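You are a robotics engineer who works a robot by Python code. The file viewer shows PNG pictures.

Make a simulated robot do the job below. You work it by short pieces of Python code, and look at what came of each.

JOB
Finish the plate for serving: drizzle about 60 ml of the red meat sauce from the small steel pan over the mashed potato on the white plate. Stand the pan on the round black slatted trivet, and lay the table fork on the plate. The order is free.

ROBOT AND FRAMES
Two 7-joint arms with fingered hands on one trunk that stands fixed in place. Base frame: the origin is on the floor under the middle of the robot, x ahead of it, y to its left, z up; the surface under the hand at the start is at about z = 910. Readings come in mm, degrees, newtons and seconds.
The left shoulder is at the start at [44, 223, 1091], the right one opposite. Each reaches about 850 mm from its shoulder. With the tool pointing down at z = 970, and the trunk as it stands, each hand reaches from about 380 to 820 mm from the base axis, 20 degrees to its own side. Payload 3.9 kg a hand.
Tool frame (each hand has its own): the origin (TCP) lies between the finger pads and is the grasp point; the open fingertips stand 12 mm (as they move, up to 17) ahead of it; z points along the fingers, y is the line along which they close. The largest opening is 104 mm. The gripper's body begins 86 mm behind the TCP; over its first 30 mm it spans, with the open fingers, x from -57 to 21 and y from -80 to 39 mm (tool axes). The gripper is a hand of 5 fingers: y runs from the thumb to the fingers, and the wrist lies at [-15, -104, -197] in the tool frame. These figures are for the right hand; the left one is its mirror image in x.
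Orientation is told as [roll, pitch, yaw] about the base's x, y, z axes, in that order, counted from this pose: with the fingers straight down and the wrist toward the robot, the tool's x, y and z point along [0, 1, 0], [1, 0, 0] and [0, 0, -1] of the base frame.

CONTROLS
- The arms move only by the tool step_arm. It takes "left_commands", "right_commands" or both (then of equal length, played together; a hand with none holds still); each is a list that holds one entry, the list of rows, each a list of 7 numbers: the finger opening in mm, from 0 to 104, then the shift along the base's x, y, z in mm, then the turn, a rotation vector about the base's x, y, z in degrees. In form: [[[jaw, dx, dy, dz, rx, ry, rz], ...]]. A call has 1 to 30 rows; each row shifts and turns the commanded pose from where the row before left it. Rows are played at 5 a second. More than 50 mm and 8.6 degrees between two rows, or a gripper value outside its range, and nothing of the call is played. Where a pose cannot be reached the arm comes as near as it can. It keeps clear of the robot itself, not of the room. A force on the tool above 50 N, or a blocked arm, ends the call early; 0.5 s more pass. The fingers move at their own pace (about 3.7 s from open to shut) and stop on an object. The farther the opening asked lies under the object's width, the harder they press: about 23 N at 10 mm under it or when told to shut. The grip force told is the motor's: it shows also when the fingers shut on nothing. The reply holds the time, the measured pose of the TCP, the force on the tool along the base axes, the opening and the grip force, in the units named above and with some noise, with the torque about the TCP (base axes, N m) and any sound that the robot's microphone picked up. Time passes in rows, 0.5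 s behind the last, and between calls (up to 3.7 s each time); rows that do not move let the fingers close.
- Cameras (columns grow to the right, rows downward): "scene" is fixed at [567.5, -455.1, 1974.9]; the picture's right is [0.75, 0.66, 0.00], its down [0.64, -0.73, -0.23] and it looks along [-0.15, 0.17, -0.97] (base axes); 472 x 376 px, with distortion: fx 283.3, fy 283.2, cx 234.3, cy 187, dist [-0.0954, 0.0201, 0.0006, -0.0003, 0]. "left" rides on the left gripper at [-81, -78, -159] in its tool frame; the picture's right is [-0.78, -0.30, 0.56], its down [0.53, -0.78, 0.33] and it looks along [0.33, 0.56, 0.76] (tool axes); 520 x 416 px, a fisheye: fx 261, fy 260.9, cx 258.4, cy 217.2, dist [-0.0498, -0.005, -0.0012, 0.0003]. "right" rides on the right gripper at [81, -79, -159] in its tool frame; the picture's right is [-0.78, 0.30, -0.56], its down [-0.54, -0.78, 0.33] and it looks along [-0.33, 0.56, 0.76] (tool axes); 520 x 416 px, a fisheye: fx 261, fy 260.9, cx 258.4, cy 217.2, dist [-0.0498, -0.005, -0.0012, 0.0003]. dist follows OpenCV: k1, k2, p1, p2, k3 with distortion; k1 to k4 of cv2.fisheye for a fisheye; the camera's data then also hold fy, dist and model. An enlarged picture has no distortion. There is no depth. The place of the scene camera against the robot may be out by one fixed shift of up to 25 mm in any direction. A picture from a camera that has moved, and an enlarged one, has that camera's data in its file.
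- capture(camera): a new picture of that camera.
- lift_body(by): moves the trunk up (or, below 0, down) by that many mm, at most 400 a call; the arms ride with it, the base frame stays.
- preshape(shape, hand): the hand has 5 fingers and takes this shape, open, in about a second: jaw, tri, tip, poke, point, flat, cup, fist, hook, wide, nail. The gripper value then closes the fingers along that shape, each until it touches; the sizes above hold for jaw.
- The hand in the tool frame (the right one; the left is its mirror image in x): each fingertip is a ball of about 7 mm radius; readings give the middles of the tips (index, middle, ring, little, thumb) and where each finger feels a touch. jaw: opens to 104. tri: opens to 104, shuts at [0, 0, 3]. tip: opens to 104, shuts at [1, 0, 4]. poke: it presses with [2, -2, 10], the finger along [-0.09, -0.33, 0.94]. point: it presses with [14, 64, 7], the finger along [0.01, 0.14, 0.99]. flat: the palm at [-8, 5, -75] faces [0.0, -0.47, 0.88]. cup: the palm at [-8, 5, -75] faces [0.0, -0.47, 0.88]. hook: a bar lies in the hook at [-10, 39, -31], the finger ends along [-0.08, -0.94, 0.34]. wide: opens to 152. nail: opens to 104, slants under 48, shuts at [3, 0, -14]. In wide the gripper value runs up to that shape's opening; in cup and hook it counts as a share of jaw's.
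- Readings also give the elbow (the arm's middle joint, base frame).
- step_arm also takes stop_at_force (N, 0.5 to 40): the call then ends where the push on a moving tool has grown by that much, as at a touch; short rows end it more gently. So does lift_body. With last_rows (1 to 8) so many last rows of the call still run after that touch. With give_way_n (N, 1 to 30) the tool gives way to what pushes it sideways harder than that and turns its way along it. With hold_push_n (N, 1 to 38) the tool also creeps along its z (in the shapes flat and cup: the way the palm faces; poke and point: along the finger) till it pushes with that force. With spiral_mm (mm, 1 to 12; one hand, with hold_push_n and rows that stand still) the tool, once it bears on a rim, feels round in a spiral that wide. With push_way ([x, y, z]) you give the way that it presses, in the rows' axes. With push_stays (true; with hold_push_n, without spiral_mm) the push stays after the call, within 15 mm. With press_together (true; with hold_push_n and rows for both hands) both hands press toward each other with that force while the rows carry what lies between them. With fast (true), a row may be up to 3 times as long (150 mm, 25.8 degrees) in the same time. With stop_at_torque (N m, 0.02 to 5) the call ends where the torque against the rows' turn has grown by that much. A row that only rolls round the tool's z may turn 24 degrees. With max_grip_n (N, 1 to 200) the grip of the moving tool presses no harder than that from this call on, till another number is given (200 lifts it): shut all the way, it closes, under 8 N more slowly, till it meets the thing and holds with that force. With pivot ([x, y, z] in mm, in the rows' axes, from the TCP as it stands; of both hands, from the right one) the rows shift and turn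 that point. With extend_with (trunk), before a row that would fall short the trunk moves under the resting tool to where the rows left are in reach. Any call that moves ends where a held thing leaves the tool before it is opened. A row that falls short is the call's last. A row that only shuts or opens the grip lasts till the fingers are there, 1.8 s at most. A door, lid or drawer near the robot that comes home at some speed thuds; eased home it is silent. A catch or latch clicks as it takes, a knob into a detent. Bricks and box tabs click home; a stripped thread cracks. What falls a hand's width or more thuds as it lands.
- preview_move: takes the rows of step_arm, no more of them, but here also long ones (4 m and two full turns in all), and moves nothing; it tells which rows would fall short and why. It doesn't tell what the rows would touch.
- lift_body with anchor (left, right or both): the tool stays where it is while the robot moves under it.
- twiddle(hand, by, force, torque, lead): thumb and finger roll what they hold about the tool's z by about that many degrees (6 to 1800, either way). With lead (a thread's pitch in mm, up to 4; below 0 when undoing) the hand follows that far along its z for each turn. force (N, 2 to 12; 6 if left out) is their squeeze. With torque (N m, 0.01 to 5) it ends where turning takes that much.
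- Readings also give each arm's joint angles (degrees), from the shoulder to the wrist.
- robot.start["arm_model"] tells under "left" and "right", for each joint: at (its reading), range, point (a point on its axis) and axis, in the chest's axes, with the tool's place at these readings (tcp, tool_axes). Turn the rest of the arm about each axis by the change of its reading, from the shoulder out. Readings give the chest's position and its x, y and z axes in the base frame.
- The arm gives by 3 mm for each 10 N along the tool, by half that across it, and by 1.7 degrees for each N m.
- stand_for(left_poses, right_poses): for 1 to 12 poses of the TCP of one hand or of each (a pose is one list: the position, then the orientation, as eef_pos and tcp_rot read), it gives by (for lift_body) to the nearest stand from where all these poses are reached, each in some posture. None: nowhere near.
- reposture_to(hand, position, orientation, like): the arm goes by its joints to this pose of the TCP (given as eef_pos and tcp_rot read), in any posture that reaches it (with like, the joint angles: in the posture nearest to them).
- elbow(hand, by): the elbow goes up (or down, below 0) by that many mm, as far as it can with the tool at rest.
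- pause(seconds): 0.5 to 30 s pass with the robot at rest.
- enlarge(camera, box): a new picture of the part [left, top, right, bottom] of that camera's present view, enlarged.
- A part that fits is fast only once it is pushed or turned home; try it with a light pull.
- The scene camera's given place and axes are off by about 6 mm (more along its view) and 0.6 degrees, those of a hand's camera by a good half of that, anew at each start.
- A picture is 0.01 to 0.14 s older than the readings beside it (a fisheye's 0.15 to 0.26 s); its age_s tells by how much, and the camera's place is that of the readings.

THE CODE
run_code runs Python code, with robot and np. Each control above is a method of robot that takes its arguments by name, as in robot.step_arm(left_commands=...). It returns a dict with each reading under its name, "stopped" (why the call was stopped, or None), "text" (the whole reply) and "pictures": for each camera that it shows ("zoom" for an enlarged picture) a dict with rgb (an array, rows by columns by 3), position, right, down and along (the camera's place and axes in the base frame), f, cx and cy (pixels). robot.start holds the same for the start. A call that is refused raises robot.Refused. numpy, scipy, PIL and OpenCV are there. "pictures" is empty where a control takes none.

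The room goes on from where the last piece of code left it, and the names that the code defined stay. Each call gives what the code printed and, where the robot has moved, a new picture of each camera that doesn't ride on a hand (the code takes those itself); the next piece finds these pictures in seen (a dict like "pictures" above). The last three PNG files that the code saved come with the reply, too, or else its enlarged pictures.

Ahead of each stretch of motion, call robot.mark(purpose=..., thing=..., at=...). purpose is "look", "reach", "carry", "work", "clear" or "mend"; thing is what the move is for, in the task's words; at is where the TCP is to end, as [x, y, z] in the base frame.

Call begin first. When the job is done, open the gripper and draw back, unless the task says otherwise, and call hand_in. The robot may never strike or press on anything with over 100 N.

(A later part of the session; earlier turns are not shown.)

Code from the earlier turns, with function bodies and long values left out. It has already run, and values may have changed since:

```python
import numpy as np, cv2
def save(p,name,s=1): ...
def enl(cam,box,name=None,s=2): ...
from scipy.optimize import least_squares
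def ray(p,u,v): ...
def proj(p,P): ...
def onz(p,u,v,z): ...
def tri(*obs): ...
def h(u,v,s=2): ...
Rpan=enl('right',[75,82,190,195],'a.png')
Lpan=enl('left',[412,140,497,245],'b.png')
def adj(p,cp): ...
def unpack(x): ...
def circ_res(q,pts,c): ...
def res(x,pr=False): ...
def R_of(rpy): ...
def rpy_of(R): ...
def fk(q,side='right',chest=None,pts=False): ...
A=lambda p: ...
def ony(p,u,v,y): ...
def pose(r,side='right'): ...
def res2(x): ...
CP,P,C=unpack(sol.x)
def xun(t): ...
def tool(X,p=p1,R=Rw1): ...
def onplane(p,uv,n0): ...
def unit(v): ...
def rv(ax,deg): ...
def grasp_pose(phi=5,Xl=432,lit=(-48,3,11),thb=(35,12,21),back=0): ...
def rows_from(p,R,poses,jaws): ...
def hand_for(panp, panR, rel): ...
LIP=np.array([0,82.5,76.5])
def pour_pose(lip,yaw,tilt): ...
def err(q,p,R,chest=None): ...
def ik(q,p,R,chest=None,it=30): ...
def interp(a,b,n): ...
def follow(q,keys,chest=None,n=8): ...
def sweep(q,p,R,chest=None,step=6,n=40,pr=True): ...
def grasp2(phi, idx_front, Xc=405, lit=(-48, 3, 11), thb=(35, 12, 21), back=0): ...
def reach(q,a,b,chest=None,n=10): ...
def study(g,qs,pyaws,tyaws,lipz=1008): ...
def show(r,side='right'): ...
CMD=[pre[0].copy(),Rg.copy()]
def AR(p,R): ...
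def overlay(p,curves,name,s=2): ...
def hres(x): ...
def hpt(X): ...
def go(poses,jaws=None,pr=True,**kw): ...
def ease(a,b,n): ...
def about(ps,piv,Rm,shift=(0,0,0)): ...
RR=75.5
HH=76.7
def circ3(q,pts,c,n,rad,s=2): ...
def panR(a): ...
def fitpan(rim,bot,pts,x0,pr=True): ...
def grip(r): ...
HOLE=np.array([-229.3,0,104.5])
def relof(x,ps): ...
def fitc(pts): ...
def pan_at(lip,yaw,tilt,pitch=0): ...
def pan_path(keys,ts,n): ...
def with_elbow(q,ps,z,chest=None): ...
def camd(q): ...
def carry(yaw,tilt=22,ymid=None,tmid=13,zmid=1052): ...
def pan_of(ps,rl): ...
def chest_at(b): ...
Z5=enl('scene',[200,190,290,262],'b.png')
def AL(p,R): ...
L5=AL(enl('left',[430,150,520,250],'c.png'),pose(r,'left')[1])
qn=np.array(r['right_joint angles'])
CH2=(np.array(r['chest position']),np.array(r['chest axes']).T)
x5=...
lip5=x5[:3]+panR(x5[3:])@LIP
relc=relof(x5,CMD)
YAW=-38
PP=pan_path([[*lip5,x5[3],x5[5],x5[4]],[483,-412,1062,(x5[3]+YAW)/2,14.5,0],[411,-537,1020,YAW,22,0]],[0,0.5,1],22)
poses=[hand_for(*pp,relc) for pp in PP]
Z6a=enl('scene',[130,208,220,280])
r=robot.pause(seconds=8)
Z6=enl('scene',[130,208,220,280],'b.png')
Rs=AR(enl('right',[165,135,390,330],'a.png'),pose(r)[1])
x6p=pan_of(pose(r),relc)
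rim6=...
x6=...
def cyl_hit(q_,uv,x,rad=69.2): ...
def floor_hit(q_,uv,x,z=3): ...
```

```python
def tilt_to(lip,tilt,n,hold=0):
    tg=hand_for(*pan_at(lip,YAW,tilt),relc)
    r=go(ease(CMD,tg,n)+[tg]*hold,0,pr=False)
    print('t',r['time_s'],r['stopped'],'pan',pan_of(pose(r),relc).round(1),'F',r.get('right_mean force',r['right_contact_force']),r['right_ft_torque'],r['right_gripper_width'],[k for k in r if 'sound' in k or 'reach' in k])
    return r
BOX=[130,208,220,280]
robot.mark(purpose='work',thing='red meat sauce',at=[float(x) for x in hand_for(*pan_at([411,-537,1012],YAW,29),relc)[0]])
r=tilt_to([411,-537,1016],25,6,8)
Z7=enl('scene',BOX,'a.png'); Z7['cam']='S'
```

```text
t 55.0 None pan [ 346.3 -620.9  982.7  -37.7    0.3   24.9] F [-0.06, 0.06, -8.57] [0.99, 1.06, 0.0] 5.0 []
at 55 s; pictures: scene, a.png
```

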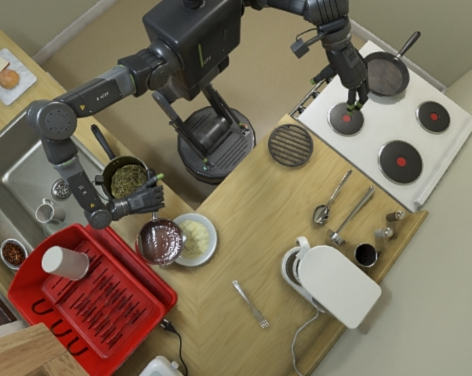

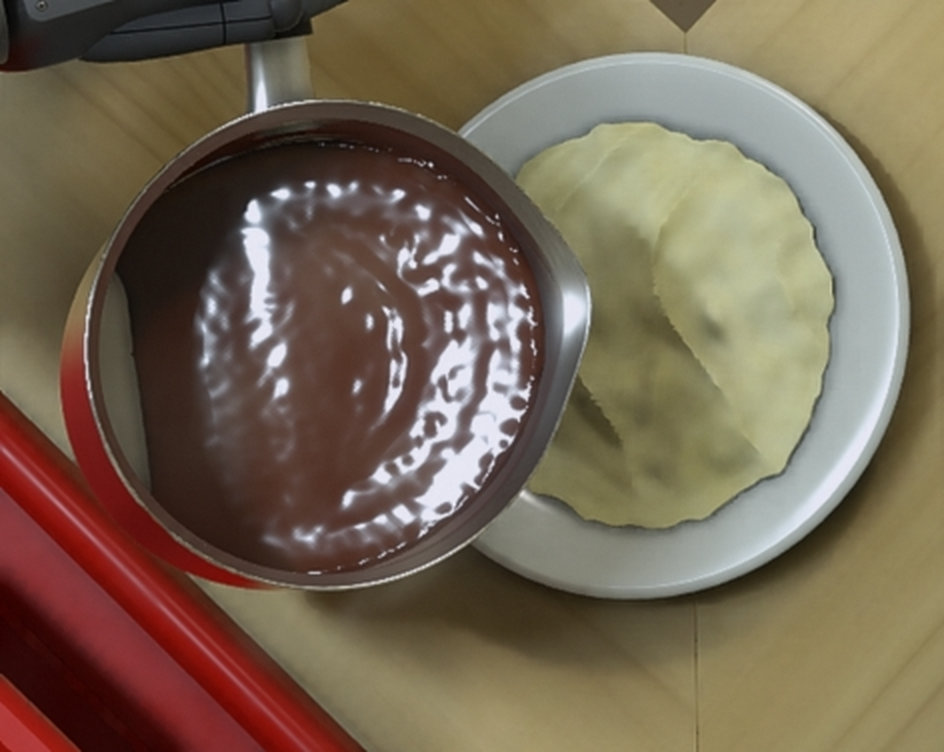

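```python
def lipz(t): return 952+76.5*np.cos(np.radians(t))-12*np.sin(np.radians(t))
r=tilt_to([411,-537,lipz(28)],28,6,8)
Z7=enl('scene',BOX,'a.png'); Z7['cam']='S'
```

```text
t 57.9 None pan [ 343.7 -621.8  986.7  -37.7    0.1   28.3] F [0.14, -0.05, -8.55] [0.96, 1.06, 0.01] 5.0 []
at 58 s; pictures: scene, a.png
```

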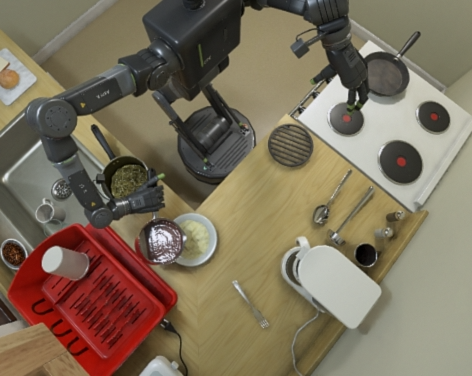

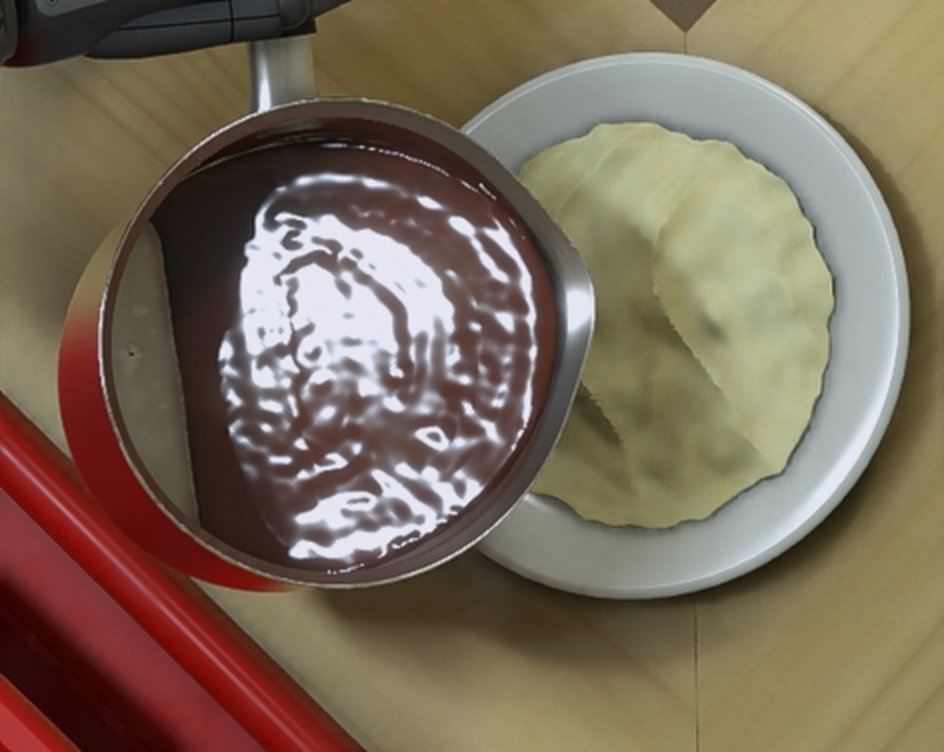

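```python
ref=[(A(Rpan),[(520,521),(420,530),(620,533),(700,562),(780,620),(840,690),(340,562)]),(A(Lpan),[(350,447),(250,462),(180,490)])]
s=least_squares(lambda x:np.concatenate([circ3(q_,pp,np.array([*C[0][:2],x[0]]),np.array([0,0,1.]),75) for q_,pp in ref]),[900],loss='soft_l1'); print('mirror rim',s.x,'level',(s.x[0]+986.2)/2,s.fun.round(1))
g=np.linspace(-69.2,69.2,400); GX,GY=np.meshgrid(g,g); IN=GX**2+GY**2<69.2**2
def vol(x,zs,zf):
    Rp_=panR(x[3:]); hh=(zs-x[2]-Rp_[2,0]*GX-Rp_[2,1]*GY)/Rp_[2,2]-zf
    return (np.clip(hh,0,None)*IN).sum()*(g[1]-g[0])**2/1000
x7p=pan_of(pose(r),relc)
def fit2(Z,rim,bot,lip,xp):
    def f(x):
        Rp_=panR(x[3:6]); n=Rp_[:,2]
        o,d=ray(A(Z),*h(*lip))
        return np.r_[circ3(A(Z),rim,x[:3]+n*HH,n,RR+x[6]),circ3(A(Z),bot,x[:3]+n*2.5,n,70.9+x[6]),0.4*np.cross(x[:3]+Rp_@LIP-o,d),(x[2]-xp[2])/2,(x[4]-xp[4])/1]
    s=least_squares(f,np.r_[xp,0],loss='soft_l1'); print('fit',s.x,s.fun.std().round(2),'lip',s.x[:3]+panR(s.x[3:6])@LIP); return s.x[:6]
x6=fit2(Z6,rim6,[(58,380),(68,445),(100,510)],(584,305),x6p)
x7=fit2(Z7,[(98,350),(110,270),(150,192),(210,132),(280,101),(350,96),(420,110),(470,135),(112,430),(150,505),(210,558),(280,584),(360,588),(440,565),(500,522)],[(57,370),(68,450),(105,520),(160,568),(70,295),(100,235)],(596,300),x7p)
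for Z,x,pts in ((Z6,x6,[(128,300),(134,370),(146,470)]),(Z7,x7,[(165,260),(180,370),(195,500)])):
    for zf in (2,8,14):
        hs=[floor_hit(A(Z),uv,x,zf) for uv in pts]; zs=np.mean([a[1] for a in hs]); print(zf,[a[0].round(1).tolist() for a in hs],round(zs,1),round(vol(x,zs,zf)))
```

```text
mirror rim [893.97] level 940.0873012348643 [ 0.6  1.8  0.8  0.6 -1.6 -2.6  3.1 -1.  -1.  -1.5]
fit [ 345.   -619.53  980.95  -38.03    0.12   24.33    0.99] 0.35 lip [ 410.79 -535.53 1016.66]
fit [ 343.96 -620.29  986.79  -37.61    0.27   32.24    1.08] 0.57 lip [ 411.52 -532.74 1007.49]
2 [[-29.9, -47.3, 2.0], [-6.9, -47.8, 2.0], [25.7, -47.3, 2.0]] 1002.3 329
8 [[-29.2, -48.1, 8.0], [-6.4, -48.5, 8.0], [26.0, -48.0, 8.0]] 1008.1 333
14 [[-28.5, -48.8, 14.0], [-5.8, -49.2, 14.0], [26.4, -48.8, 14.0]] 1013.9 338
2 [[-40.1, -32.3, 2.0], [-3.8, -31.6, 2.0], [38.3, -31.7, 2.0]] 1005.5 334
8 [[-39.4, -34.0, 8.0], [-3.2, -33.3, 8.0], [38.6, -33.4, 8.0]] 1011.5 347
14 [[-38.6, -35.7, 14.0], [-2.7, -35.0, 14.0], [38.8, -35.1, 14.0]] 1017.4 359
at 58 s; pictures: none, as the robot has not moved
```

```python
r=tilt_to([411,-537,lipz(31)],29.5,4,2)
Z8a=enl('scene',BOX,'a.png'); Z8a['cam']='S'
r=robot.pause(seconds=1); print(r['time_s'],r['right_mean force'])
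Z8=enl('scene',BOX,'b.png'); Z8['cam']='S'
```

```text
t 60.1 None pan [ 343.9 -623.6  986.4  -37.7    0.    29.5] F [0.39, -0.22, -8.25] [0.94, 1.03, 0.01] 5.0 []
61.1 [0.11, 0.07, -8.64]
at 61 s; pictures: scene, a.png, b.png
```

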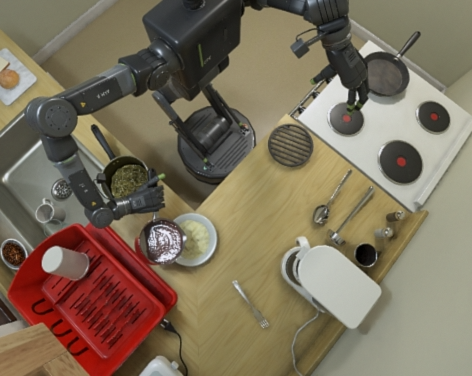

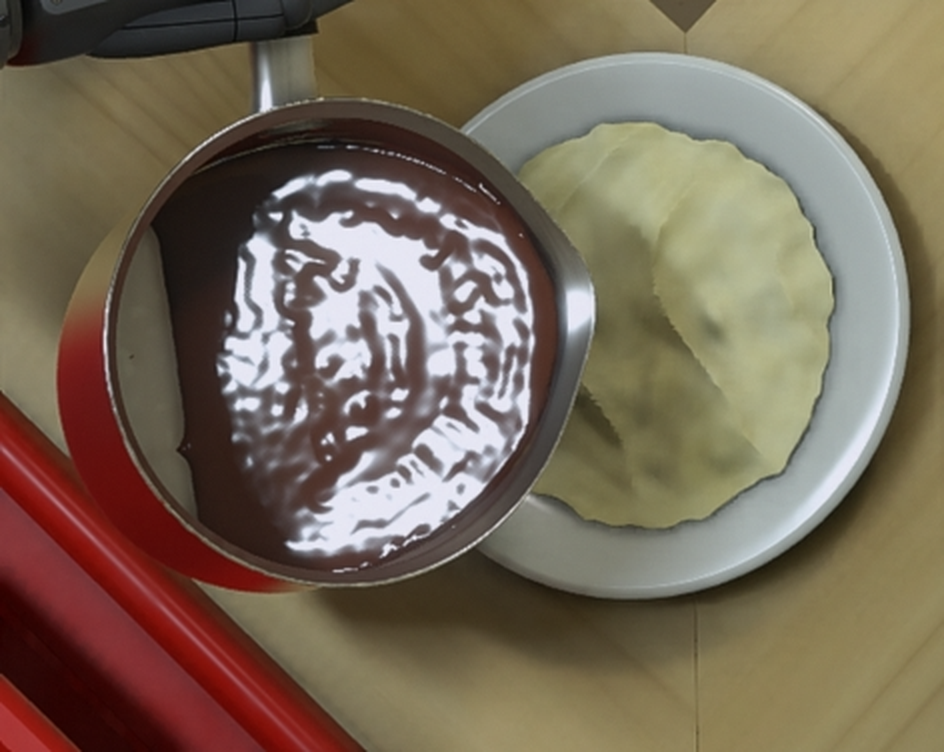

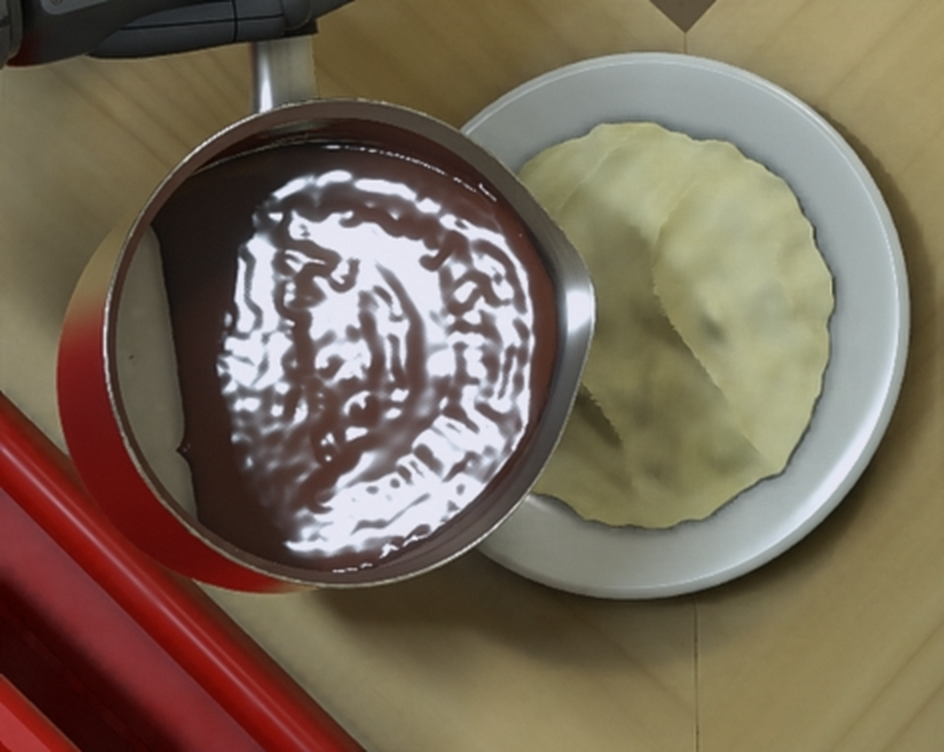

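```python
def red(Z):
    im=np.asarray(Z['rgb']).astype(float); return (im[...,0]>1.35*im[...,1])&(im[...,0]>1.4*im[...,2])&(im[...,1]<1.5*im[...,2]+8)
def front(Z):
    m=red(Z)[140:170,240:330]; c=np.where(m.sum(0)>=3)[0]; return (c.max()+240)*2 if len(c) else None
print(front(Z6),front(Z7),front(Z8))
T=29.5
for k in range(2):
    T+=1.7
    r=tilt_to([410,-538,lipz(T+2)],T,4,4)
    Z8=enl('scene',BOX,'abc'[k]+'.png'); Z8['cam']='S'; f_=front(Z8); print(T,f_)
    if f_>575: break
```

```text
536 556 556
t 62.8 None pan [ 341.3 -624.6  987.3  -37.7    0.2   31.3] F [0.02, -0.29, -8.55] [0.98, 1.04, -0.01] 5.0 []
31.2 552
t 64.5 None pan [ 342.1 -624.1  988.9  -37.6   -0.    32.9] F [0.05, 0.04, -8.61] [0.95, 1.07, -0.02] 5.0 []
32.9 556
at 65 s; pictures: scene, a.png, b.png
```

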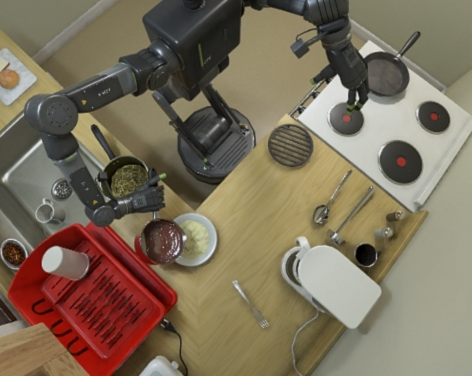

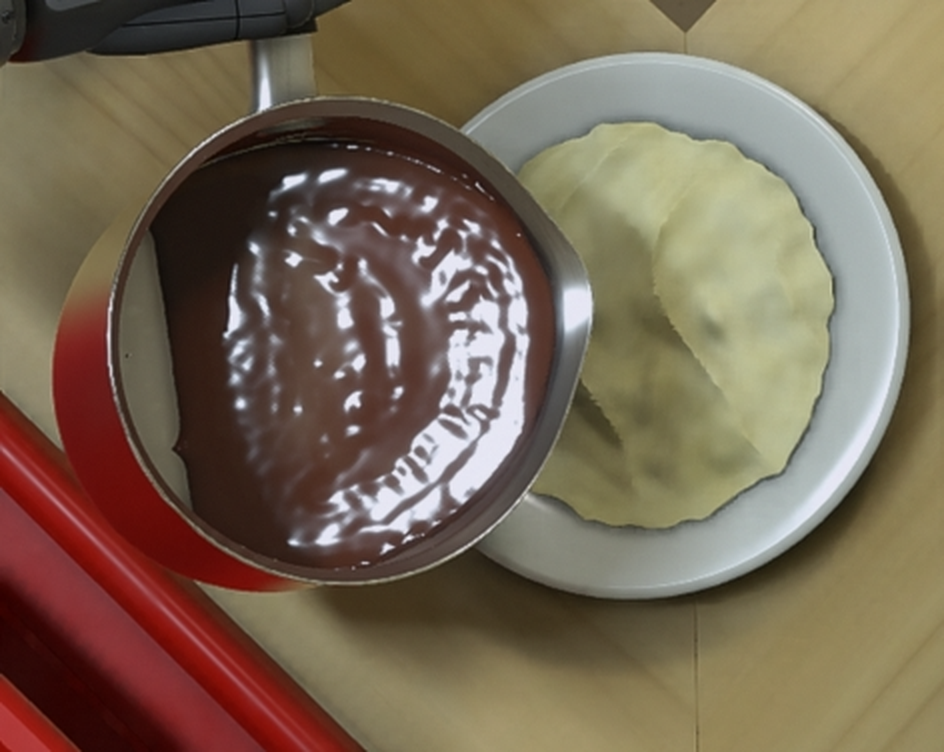

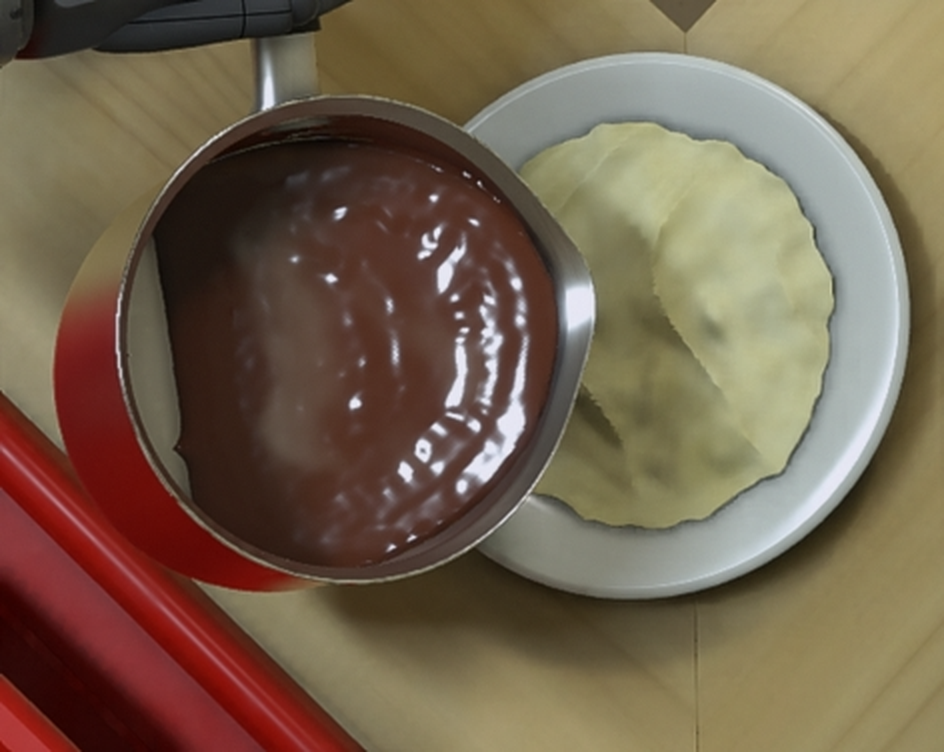

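```python
T=34.4
r=tilt_to([410,-538,lipz(T+2)],T,4,1)
Z8=enl('scene',BOX,'a.png'); Z8['cam']='S'; print(front(Z8))
r=robot.pause(seconds=0.6); print(r['time_s'],r['right_mean force'])
Z8=enl('scene',BOX,'b.png'); Z8['cam']='S'; print(front(Z8))
```

```text
t 65.7 None pan [ 341.  -624.4  989.5  -37.8    0.1   34.2] F [-0.5, 0.6, -8.4] [0.94, 1.06, 0.03] 5.0 []
584
66.6 [-0.01, -0.1, -8.75]
600
at 67 s; pictures: scene, a.png, b.png
```

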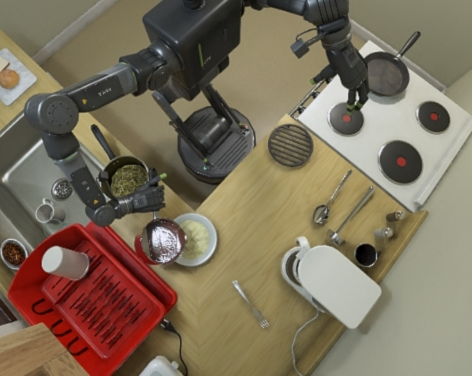

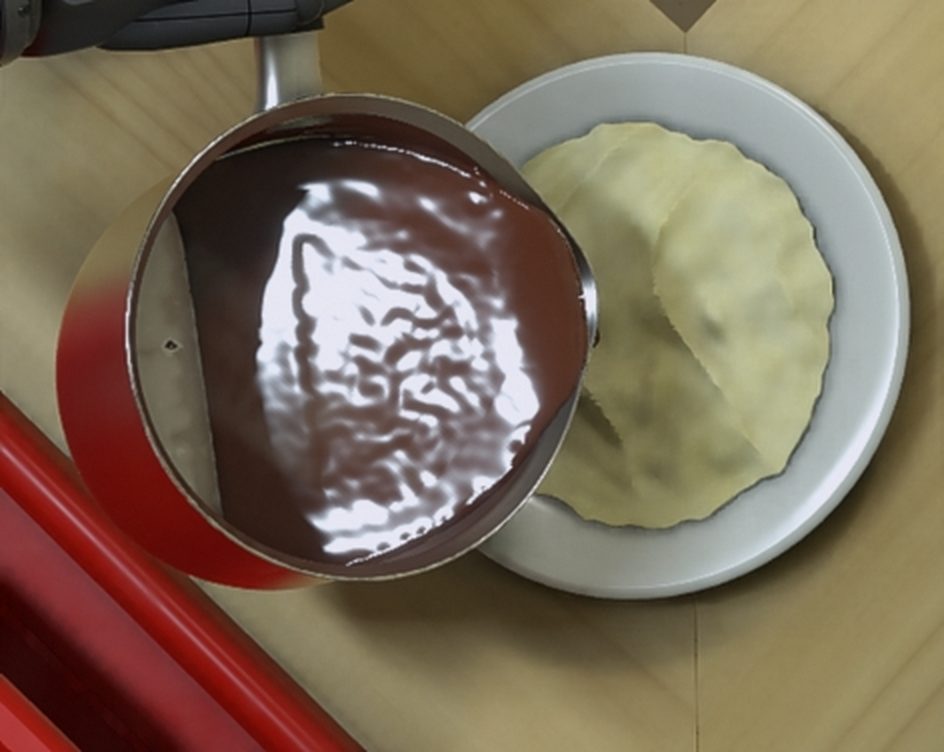

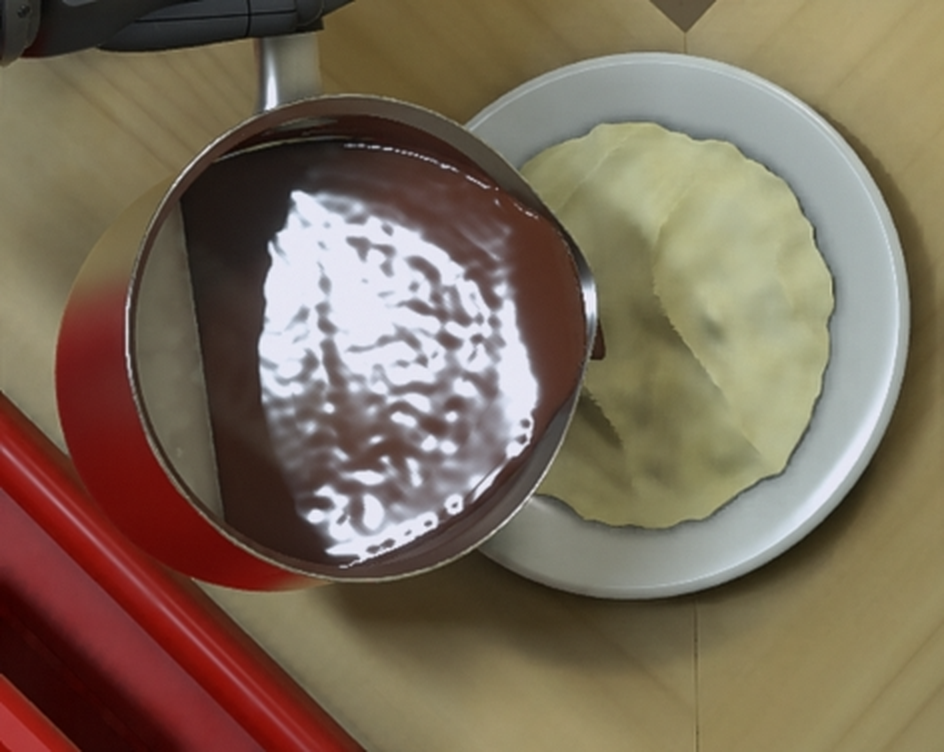

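```python
x8p=pan_of(pose(r),relc)
x8=fit2(Z8,[(125,340),(135,265),(170,185),(225,127),(290,98),(360,94),(420,104),(470,127),(137,420),(172,495),(225,547),(290,574),(360,581),(440,561),(505,520)],[(55,370),(66,450),(105,522),(160,568),(230,588),(68,295),(105,225)],(597,300),x8p)
def line_pts(Z,rows=range(135,235,5)):
    im=cv2.GaussianBlur(np.asarray(Z['rgb']).astype(float),(0,0),0.7); pts=[]
    for v in rows:
        G=im[v-1:v+2,:,1].mean(0); u0=int(78+(v-135)*0.1)
        d=G[u0+1:145]-G[u0-1:143]; ok=(G[u0-3:141]<130); d=np.where(ok,d,0)
        k=np.argmax(d<-10); k=k+np.argmin(d[k:k+4]); a,b,c=d[k-1:k+2] if k>0 else (0,-1,0)
        pts.append(((u0+k+0.5*(a-c)/(a-2*b+c)+.5)*2-.5,(v+.5)*2-.5))
    return pts
def volume(Z,x,zf=7):
    hs=[floor_hit(A(Z),uv,x,zf) for uv in line_pts(Z)]; zs=np.median([a[1] for a in hs]); return round(vol(x,zs,zf),1),round(np.median([a[0][1] for a in hs]),2)
print('ref',volume(Z7,x7),'last',volume(Z8,x8))
Z9=enl('scene',BOX,'a.png'); Z9['cam']='S'; print('now',volume(Z9,x8))
r=robot.pause(seconds=1.5); print(r['time_s'],r['right_mean force'],r['right_ft_torque'])
Z9=enl('scene',BOX,'b.png'); Z9['cam']='S'; print('now',volume(Z9,x8))
R9=enl('right',[270,250,420,416],'c.png')
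```

```text
fit [ 342.4  -621.64  989.73  -37.27    0.05   38.16    0.85] 0.76 lip [ 410.31 -532.41  998.92]
ref (np.float64(345.8), np.float64(-33.43)) last (np.float64(349.7), np.float64(-24.41))
now (np.float64(314.1), np.float64(-20.08))
72.2 [-0.1, -0.26, -8.18] [0.92, 1.02, 0.02]
now (np.float64(310.0), np.float64(-19.6))
at 72 s; pictures: scene, a.png, b.png, c.png
```

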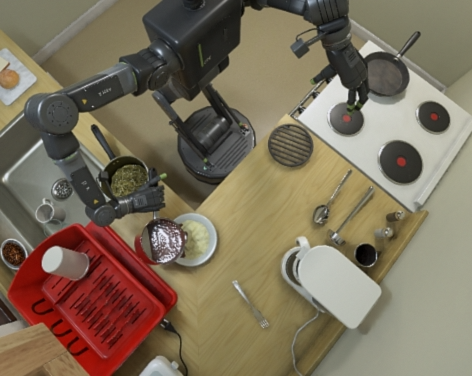

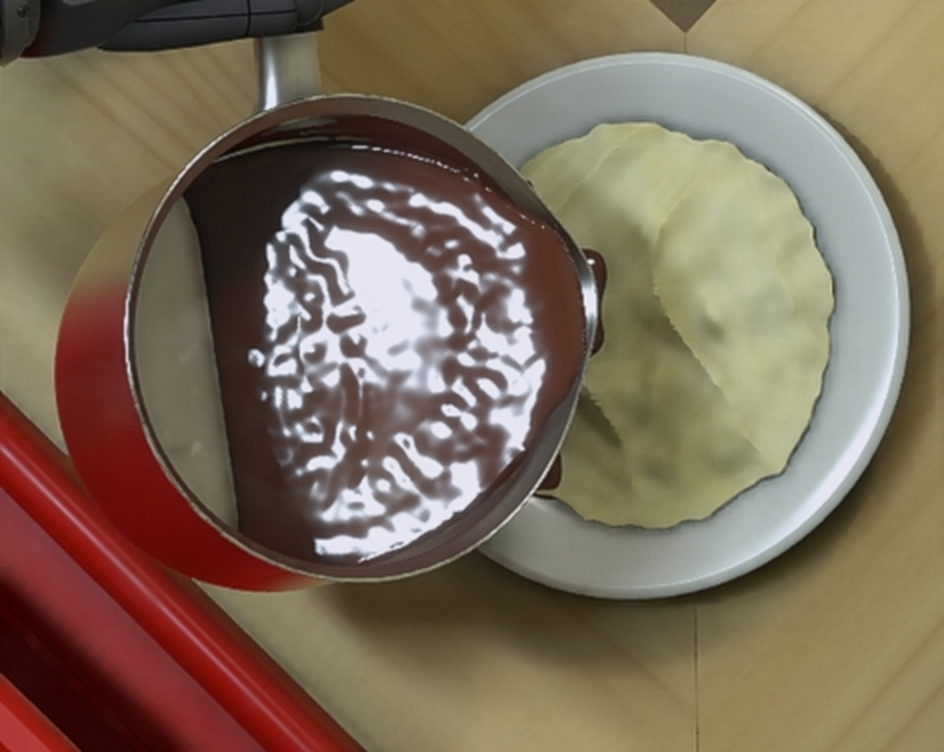

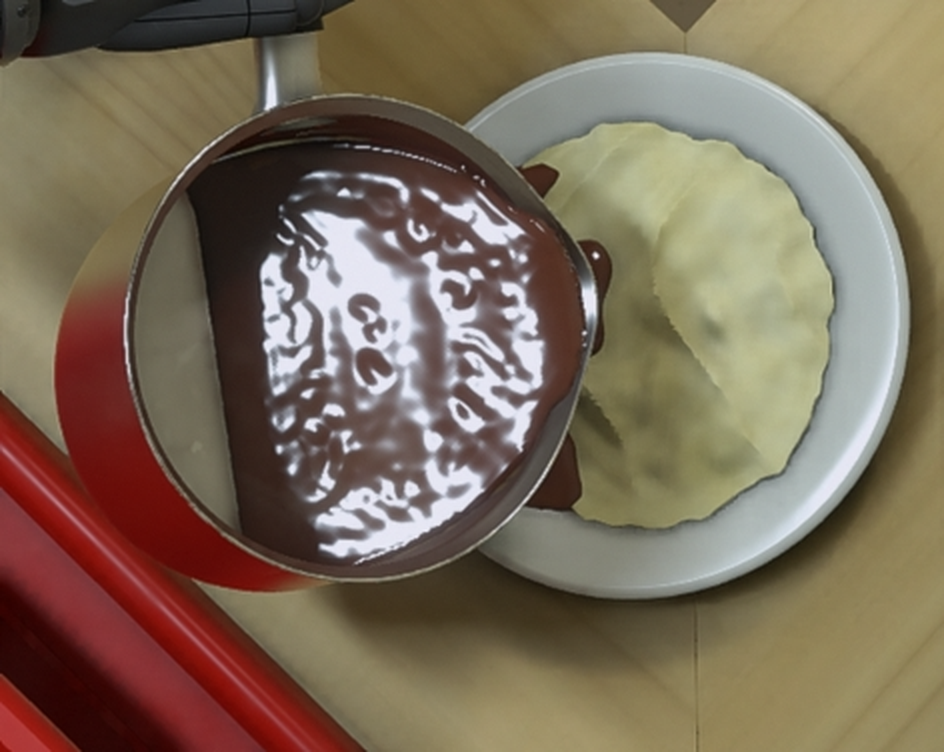

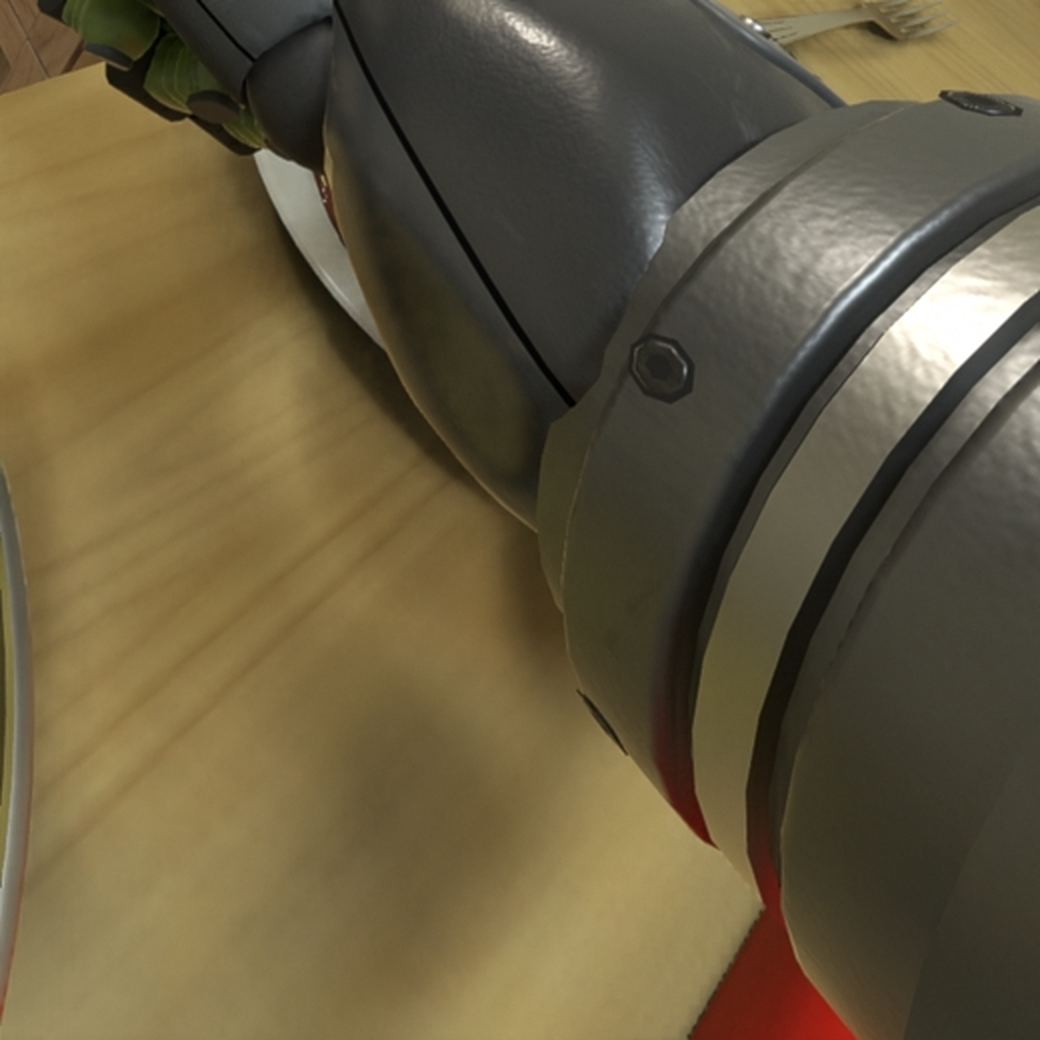

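```python
def edges(Z,rows=range(172,226,4)):
    im=cv2.GaussianBlur(np.asarray(Z['rgb']).astype(float),(0,0),0.6); B,Rm,Ln=[],[],[]
    for v in rows:
        G=im[v,:,1]; Rr_=im[v,:,0]; m=(Rr_>2.2*G)&(Rr_>60); m[:20]=False; m[110:]=False
        # the red band is the pan's outer wall mirroring the rack
        runs=[x for x in np.split(np.arange(len(m)),np.where(np.diff(m.astype(int)))[0]+1) if m[x[0]] and len(x)>15]
        if not runs: continue
        a,b=runs[0][0],runs[0][-1]
        if a<=21: continue
        def sub(lo,hi,sg):
            d=sg*(G[lo+1:hi+1]-G[lo-1:hi-1]); k=int(np.clip(np.argmax(d),1,len(d)-2)); return lo+k+0.5*(d[k-1]-d[k+1])/(d[k-1]-2*d[k]+d[k+1])
        B.append((sub(a-5,a+4,-1),v)); Rm.append((sub(b-3,b+5,1),v)); Ln.append((sub(b+15,b+58,-1),v))
    f=lambda L:[((u+.5)*2-.5,(v+.5)*2-.5) for u,v in L]
    return f(B),f(Rm),f(Ln)
SD=np.array([np.sin(np.radians(37.3)),np.cos(np.radians(37.3)),0])
def eres(Z,E,x):
    n=panR(x[3:])[:,2]; return np.array([np.median(circ3(A(Z),E[0],x[:3]+n*2.5,n,71.7)),np.median(circ3(A(Z),E[1],x[:3]+n*HH,n,76.3))])
E9=edges(Z9); e9=eres(Z9,E9,x8)
def measure(Z,r):
    E=edges(Z); xp=x8+(pan_of(pose(r),relc)-x8p)
    mk=lambda a: xp+np.r_[SD*a[0],0,0,a[1]]
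    s=least_squares(lambda a:eres(Z,E,mk(a))-e9,[0,0]); x=mk(s.x)
    hs=[floor_hit(A(Z),uv,x,7) for uv in E[2]]
    return vol(x,np.median([a[1] for a in hs]),7),x[5],s.x,len(E[0])
print('check',measure(Z8,r),measure(Z9,r))
V0=measure(Z8,r)[0]+2
def look(name=None):
    Z=enl('scene',BOX,name); Z['cam']='S'; m=measure(Z,r); print(r['time_s'],'out',round(V0-m[0],1),'tilt',round(m[1],2),m[2],m[3]); return V0-m[0]
out=look('a.png')
lipN=np.array([410,-538,lipz(T+2)+5])+SD*40
if 30<out<56:
    robot.mark(purpose='work',thing='red meat sauce',at=[float(x) for x in hand_for(*pan_at(lipN,YAW,T),relc)[0]])
    T+=0.6
    r=tilt_to(lipN,T,8); out=look('b.png')
    for k in range(8):
        if out>=58: break
        r=robot.pause(seconds=0.6); print(r['right_mean force']); out=look('b.png')
if out>=56:
    r=tilt_to((CMD[0]-panR([YAW,0,T])@relc[0]+panR([YAW,0,T])@LIP)+[0,0,10],24,6)
    enl('scene',BOX,'c.png')
```

```text
check (np.float64(350.2097461112296), np.float64(38.123079759890835), array([ 0.2 , -0.13]), 14) (np.float64(307.9024657311802), np.float64(38.16958089439987), array([-0.07, -0.08]), 14)
72.2 out 47.8 tilt 38.17 [-0.11 -0.08] 14
t 78.2 None pan [ 366.7 -592.6  996.7  -37.7    0.    35.1] F [0.1, -0.2, -8.6] [0.9, 1.03, 0.01] 4.9 []
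78.2 out -14.0 tilt 28.73 [  5.19 -10.34] 7
[-0.22, -0.15, -7.61]
79.1 out -8.7 tilt 28.46 [  4.82 -10.6 ] 9
[0.01, 0.14, -7.55]
80.0 out -2.9 tilt 28.1 [  4.94 -10.96] 9
[-0.02, 0.11, -7.34]
80.9 out -16.2 tilt 28.96 [ 5.05 -9.91] 9
[0.07, -0.24, -8.29]
81.8 out -3.3 tilt 28.1 [  5.3  -10.77] 9
[-0.23, -0.06, -7.93]
82.7 out -12.6 tilt 28.73 [  5.12 -10.14] 9
[-0.21, -0.06, -7.57]
83.6 out -17.8 tilt 29.08 [ 5.02 -9.79] 9
[0.16, 0.07, -7.87]
84.5 out -10.4 tilt 28.59 [  5.13 -10.28] 9
[-0.04, -0.27, -7.96]
85.4 out -15.2 tilt 28.95 [ 5.   -9.92] 9
at 85 s; pictures: scene, a.png, b.png
```

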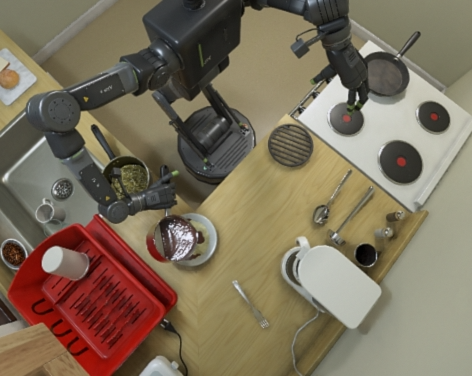

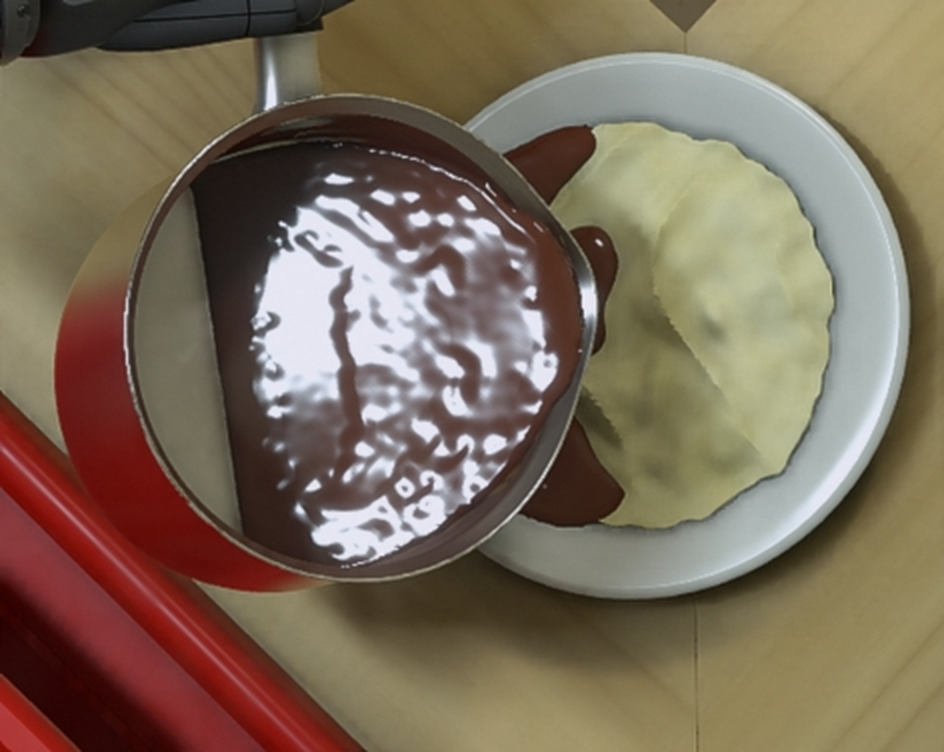

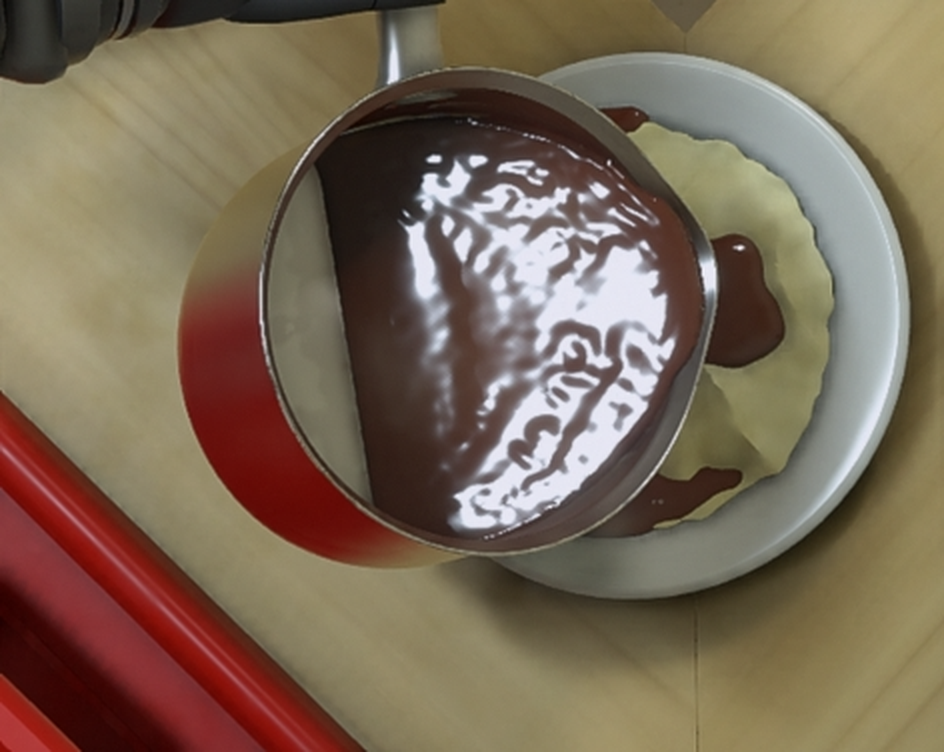

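```python
Z10=enl('scene',BOX,'a.png'); Z10['cam']='S'; r10=r
r=tilt_to(lipN+[0,0,14],22,6)
Z11=enl('scene',BOX,'b.png'); Z11['cam']='S'
r=robot.pause(seconds=8); print(r['time_s'],r['right_mean force'],r['left_mean force'],r['right_ft_torque'])
Z12=enl('scene',BOX,'c.png'); Z12['cam']='S'
import inspect
def edges(Z,rows=range(172,226,4)):
    im=cv2.GaussianBlur(np.asarray(Z['rgb']).astype(float),(0,0),0.6); B,Rm,Ln=[],[],[]
    for v in rows:
        G=im[v,:,1]; Rr_=im[v,:,0]; m=(Rr_>2.2*G)&(Rr_>60); m[:20]=False
        runs=[x for x in np.split(np.arange(len(m)),np.where(np.diff(m.astype(int)))[0]+1) if m[x[0]] and len(x)>15 and x[0]>21]
        if not runs: continue
        a,b=runs[0][0],runs[0][-1]
        def sub(lo,hi,sg):
            d=sg*(G[lo+1:hi+1]-G[lo-1:hi-1]); k=int(np.clip(np.argmax(d),1,len(d)-2)); return lo+k+0.5*(d[k-1]-d[k+1])/(d[k-1]-2*d[k]+d[k+1])
        B.append((sub(a-5,a+4,-1),v)); Rm.append((sub(b-3,b+5,1),v)); Ln.append((sub(b+15,b+58,-1),v))
    f=lambda L:[((u+.5)*2-.5,(v+.5)*2-.5) for u,v in L]
    return f(B),f(Rm),f(Ln)
print(V0,measure(Z10,r10))
```

```text
t 91.2 None pan [ 369.3 -589.2  986.5  -37.9    0.    22.1] F [0.3, 0.1, -7.4] [0.89, 0.93, 0.01] 4.1 []
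99.5 [0.01, 0.05, -7.84] [-0.02, -0.05, -0.01] [0.91, 0.93, -0.01]
352.2097461112296 (np.float64(288.51920340182045), np.float64(38.975591837423465), array([0.61, 0.11]), 14)
at 100 s; pictures: scene, a.png, b.png, c.png
```

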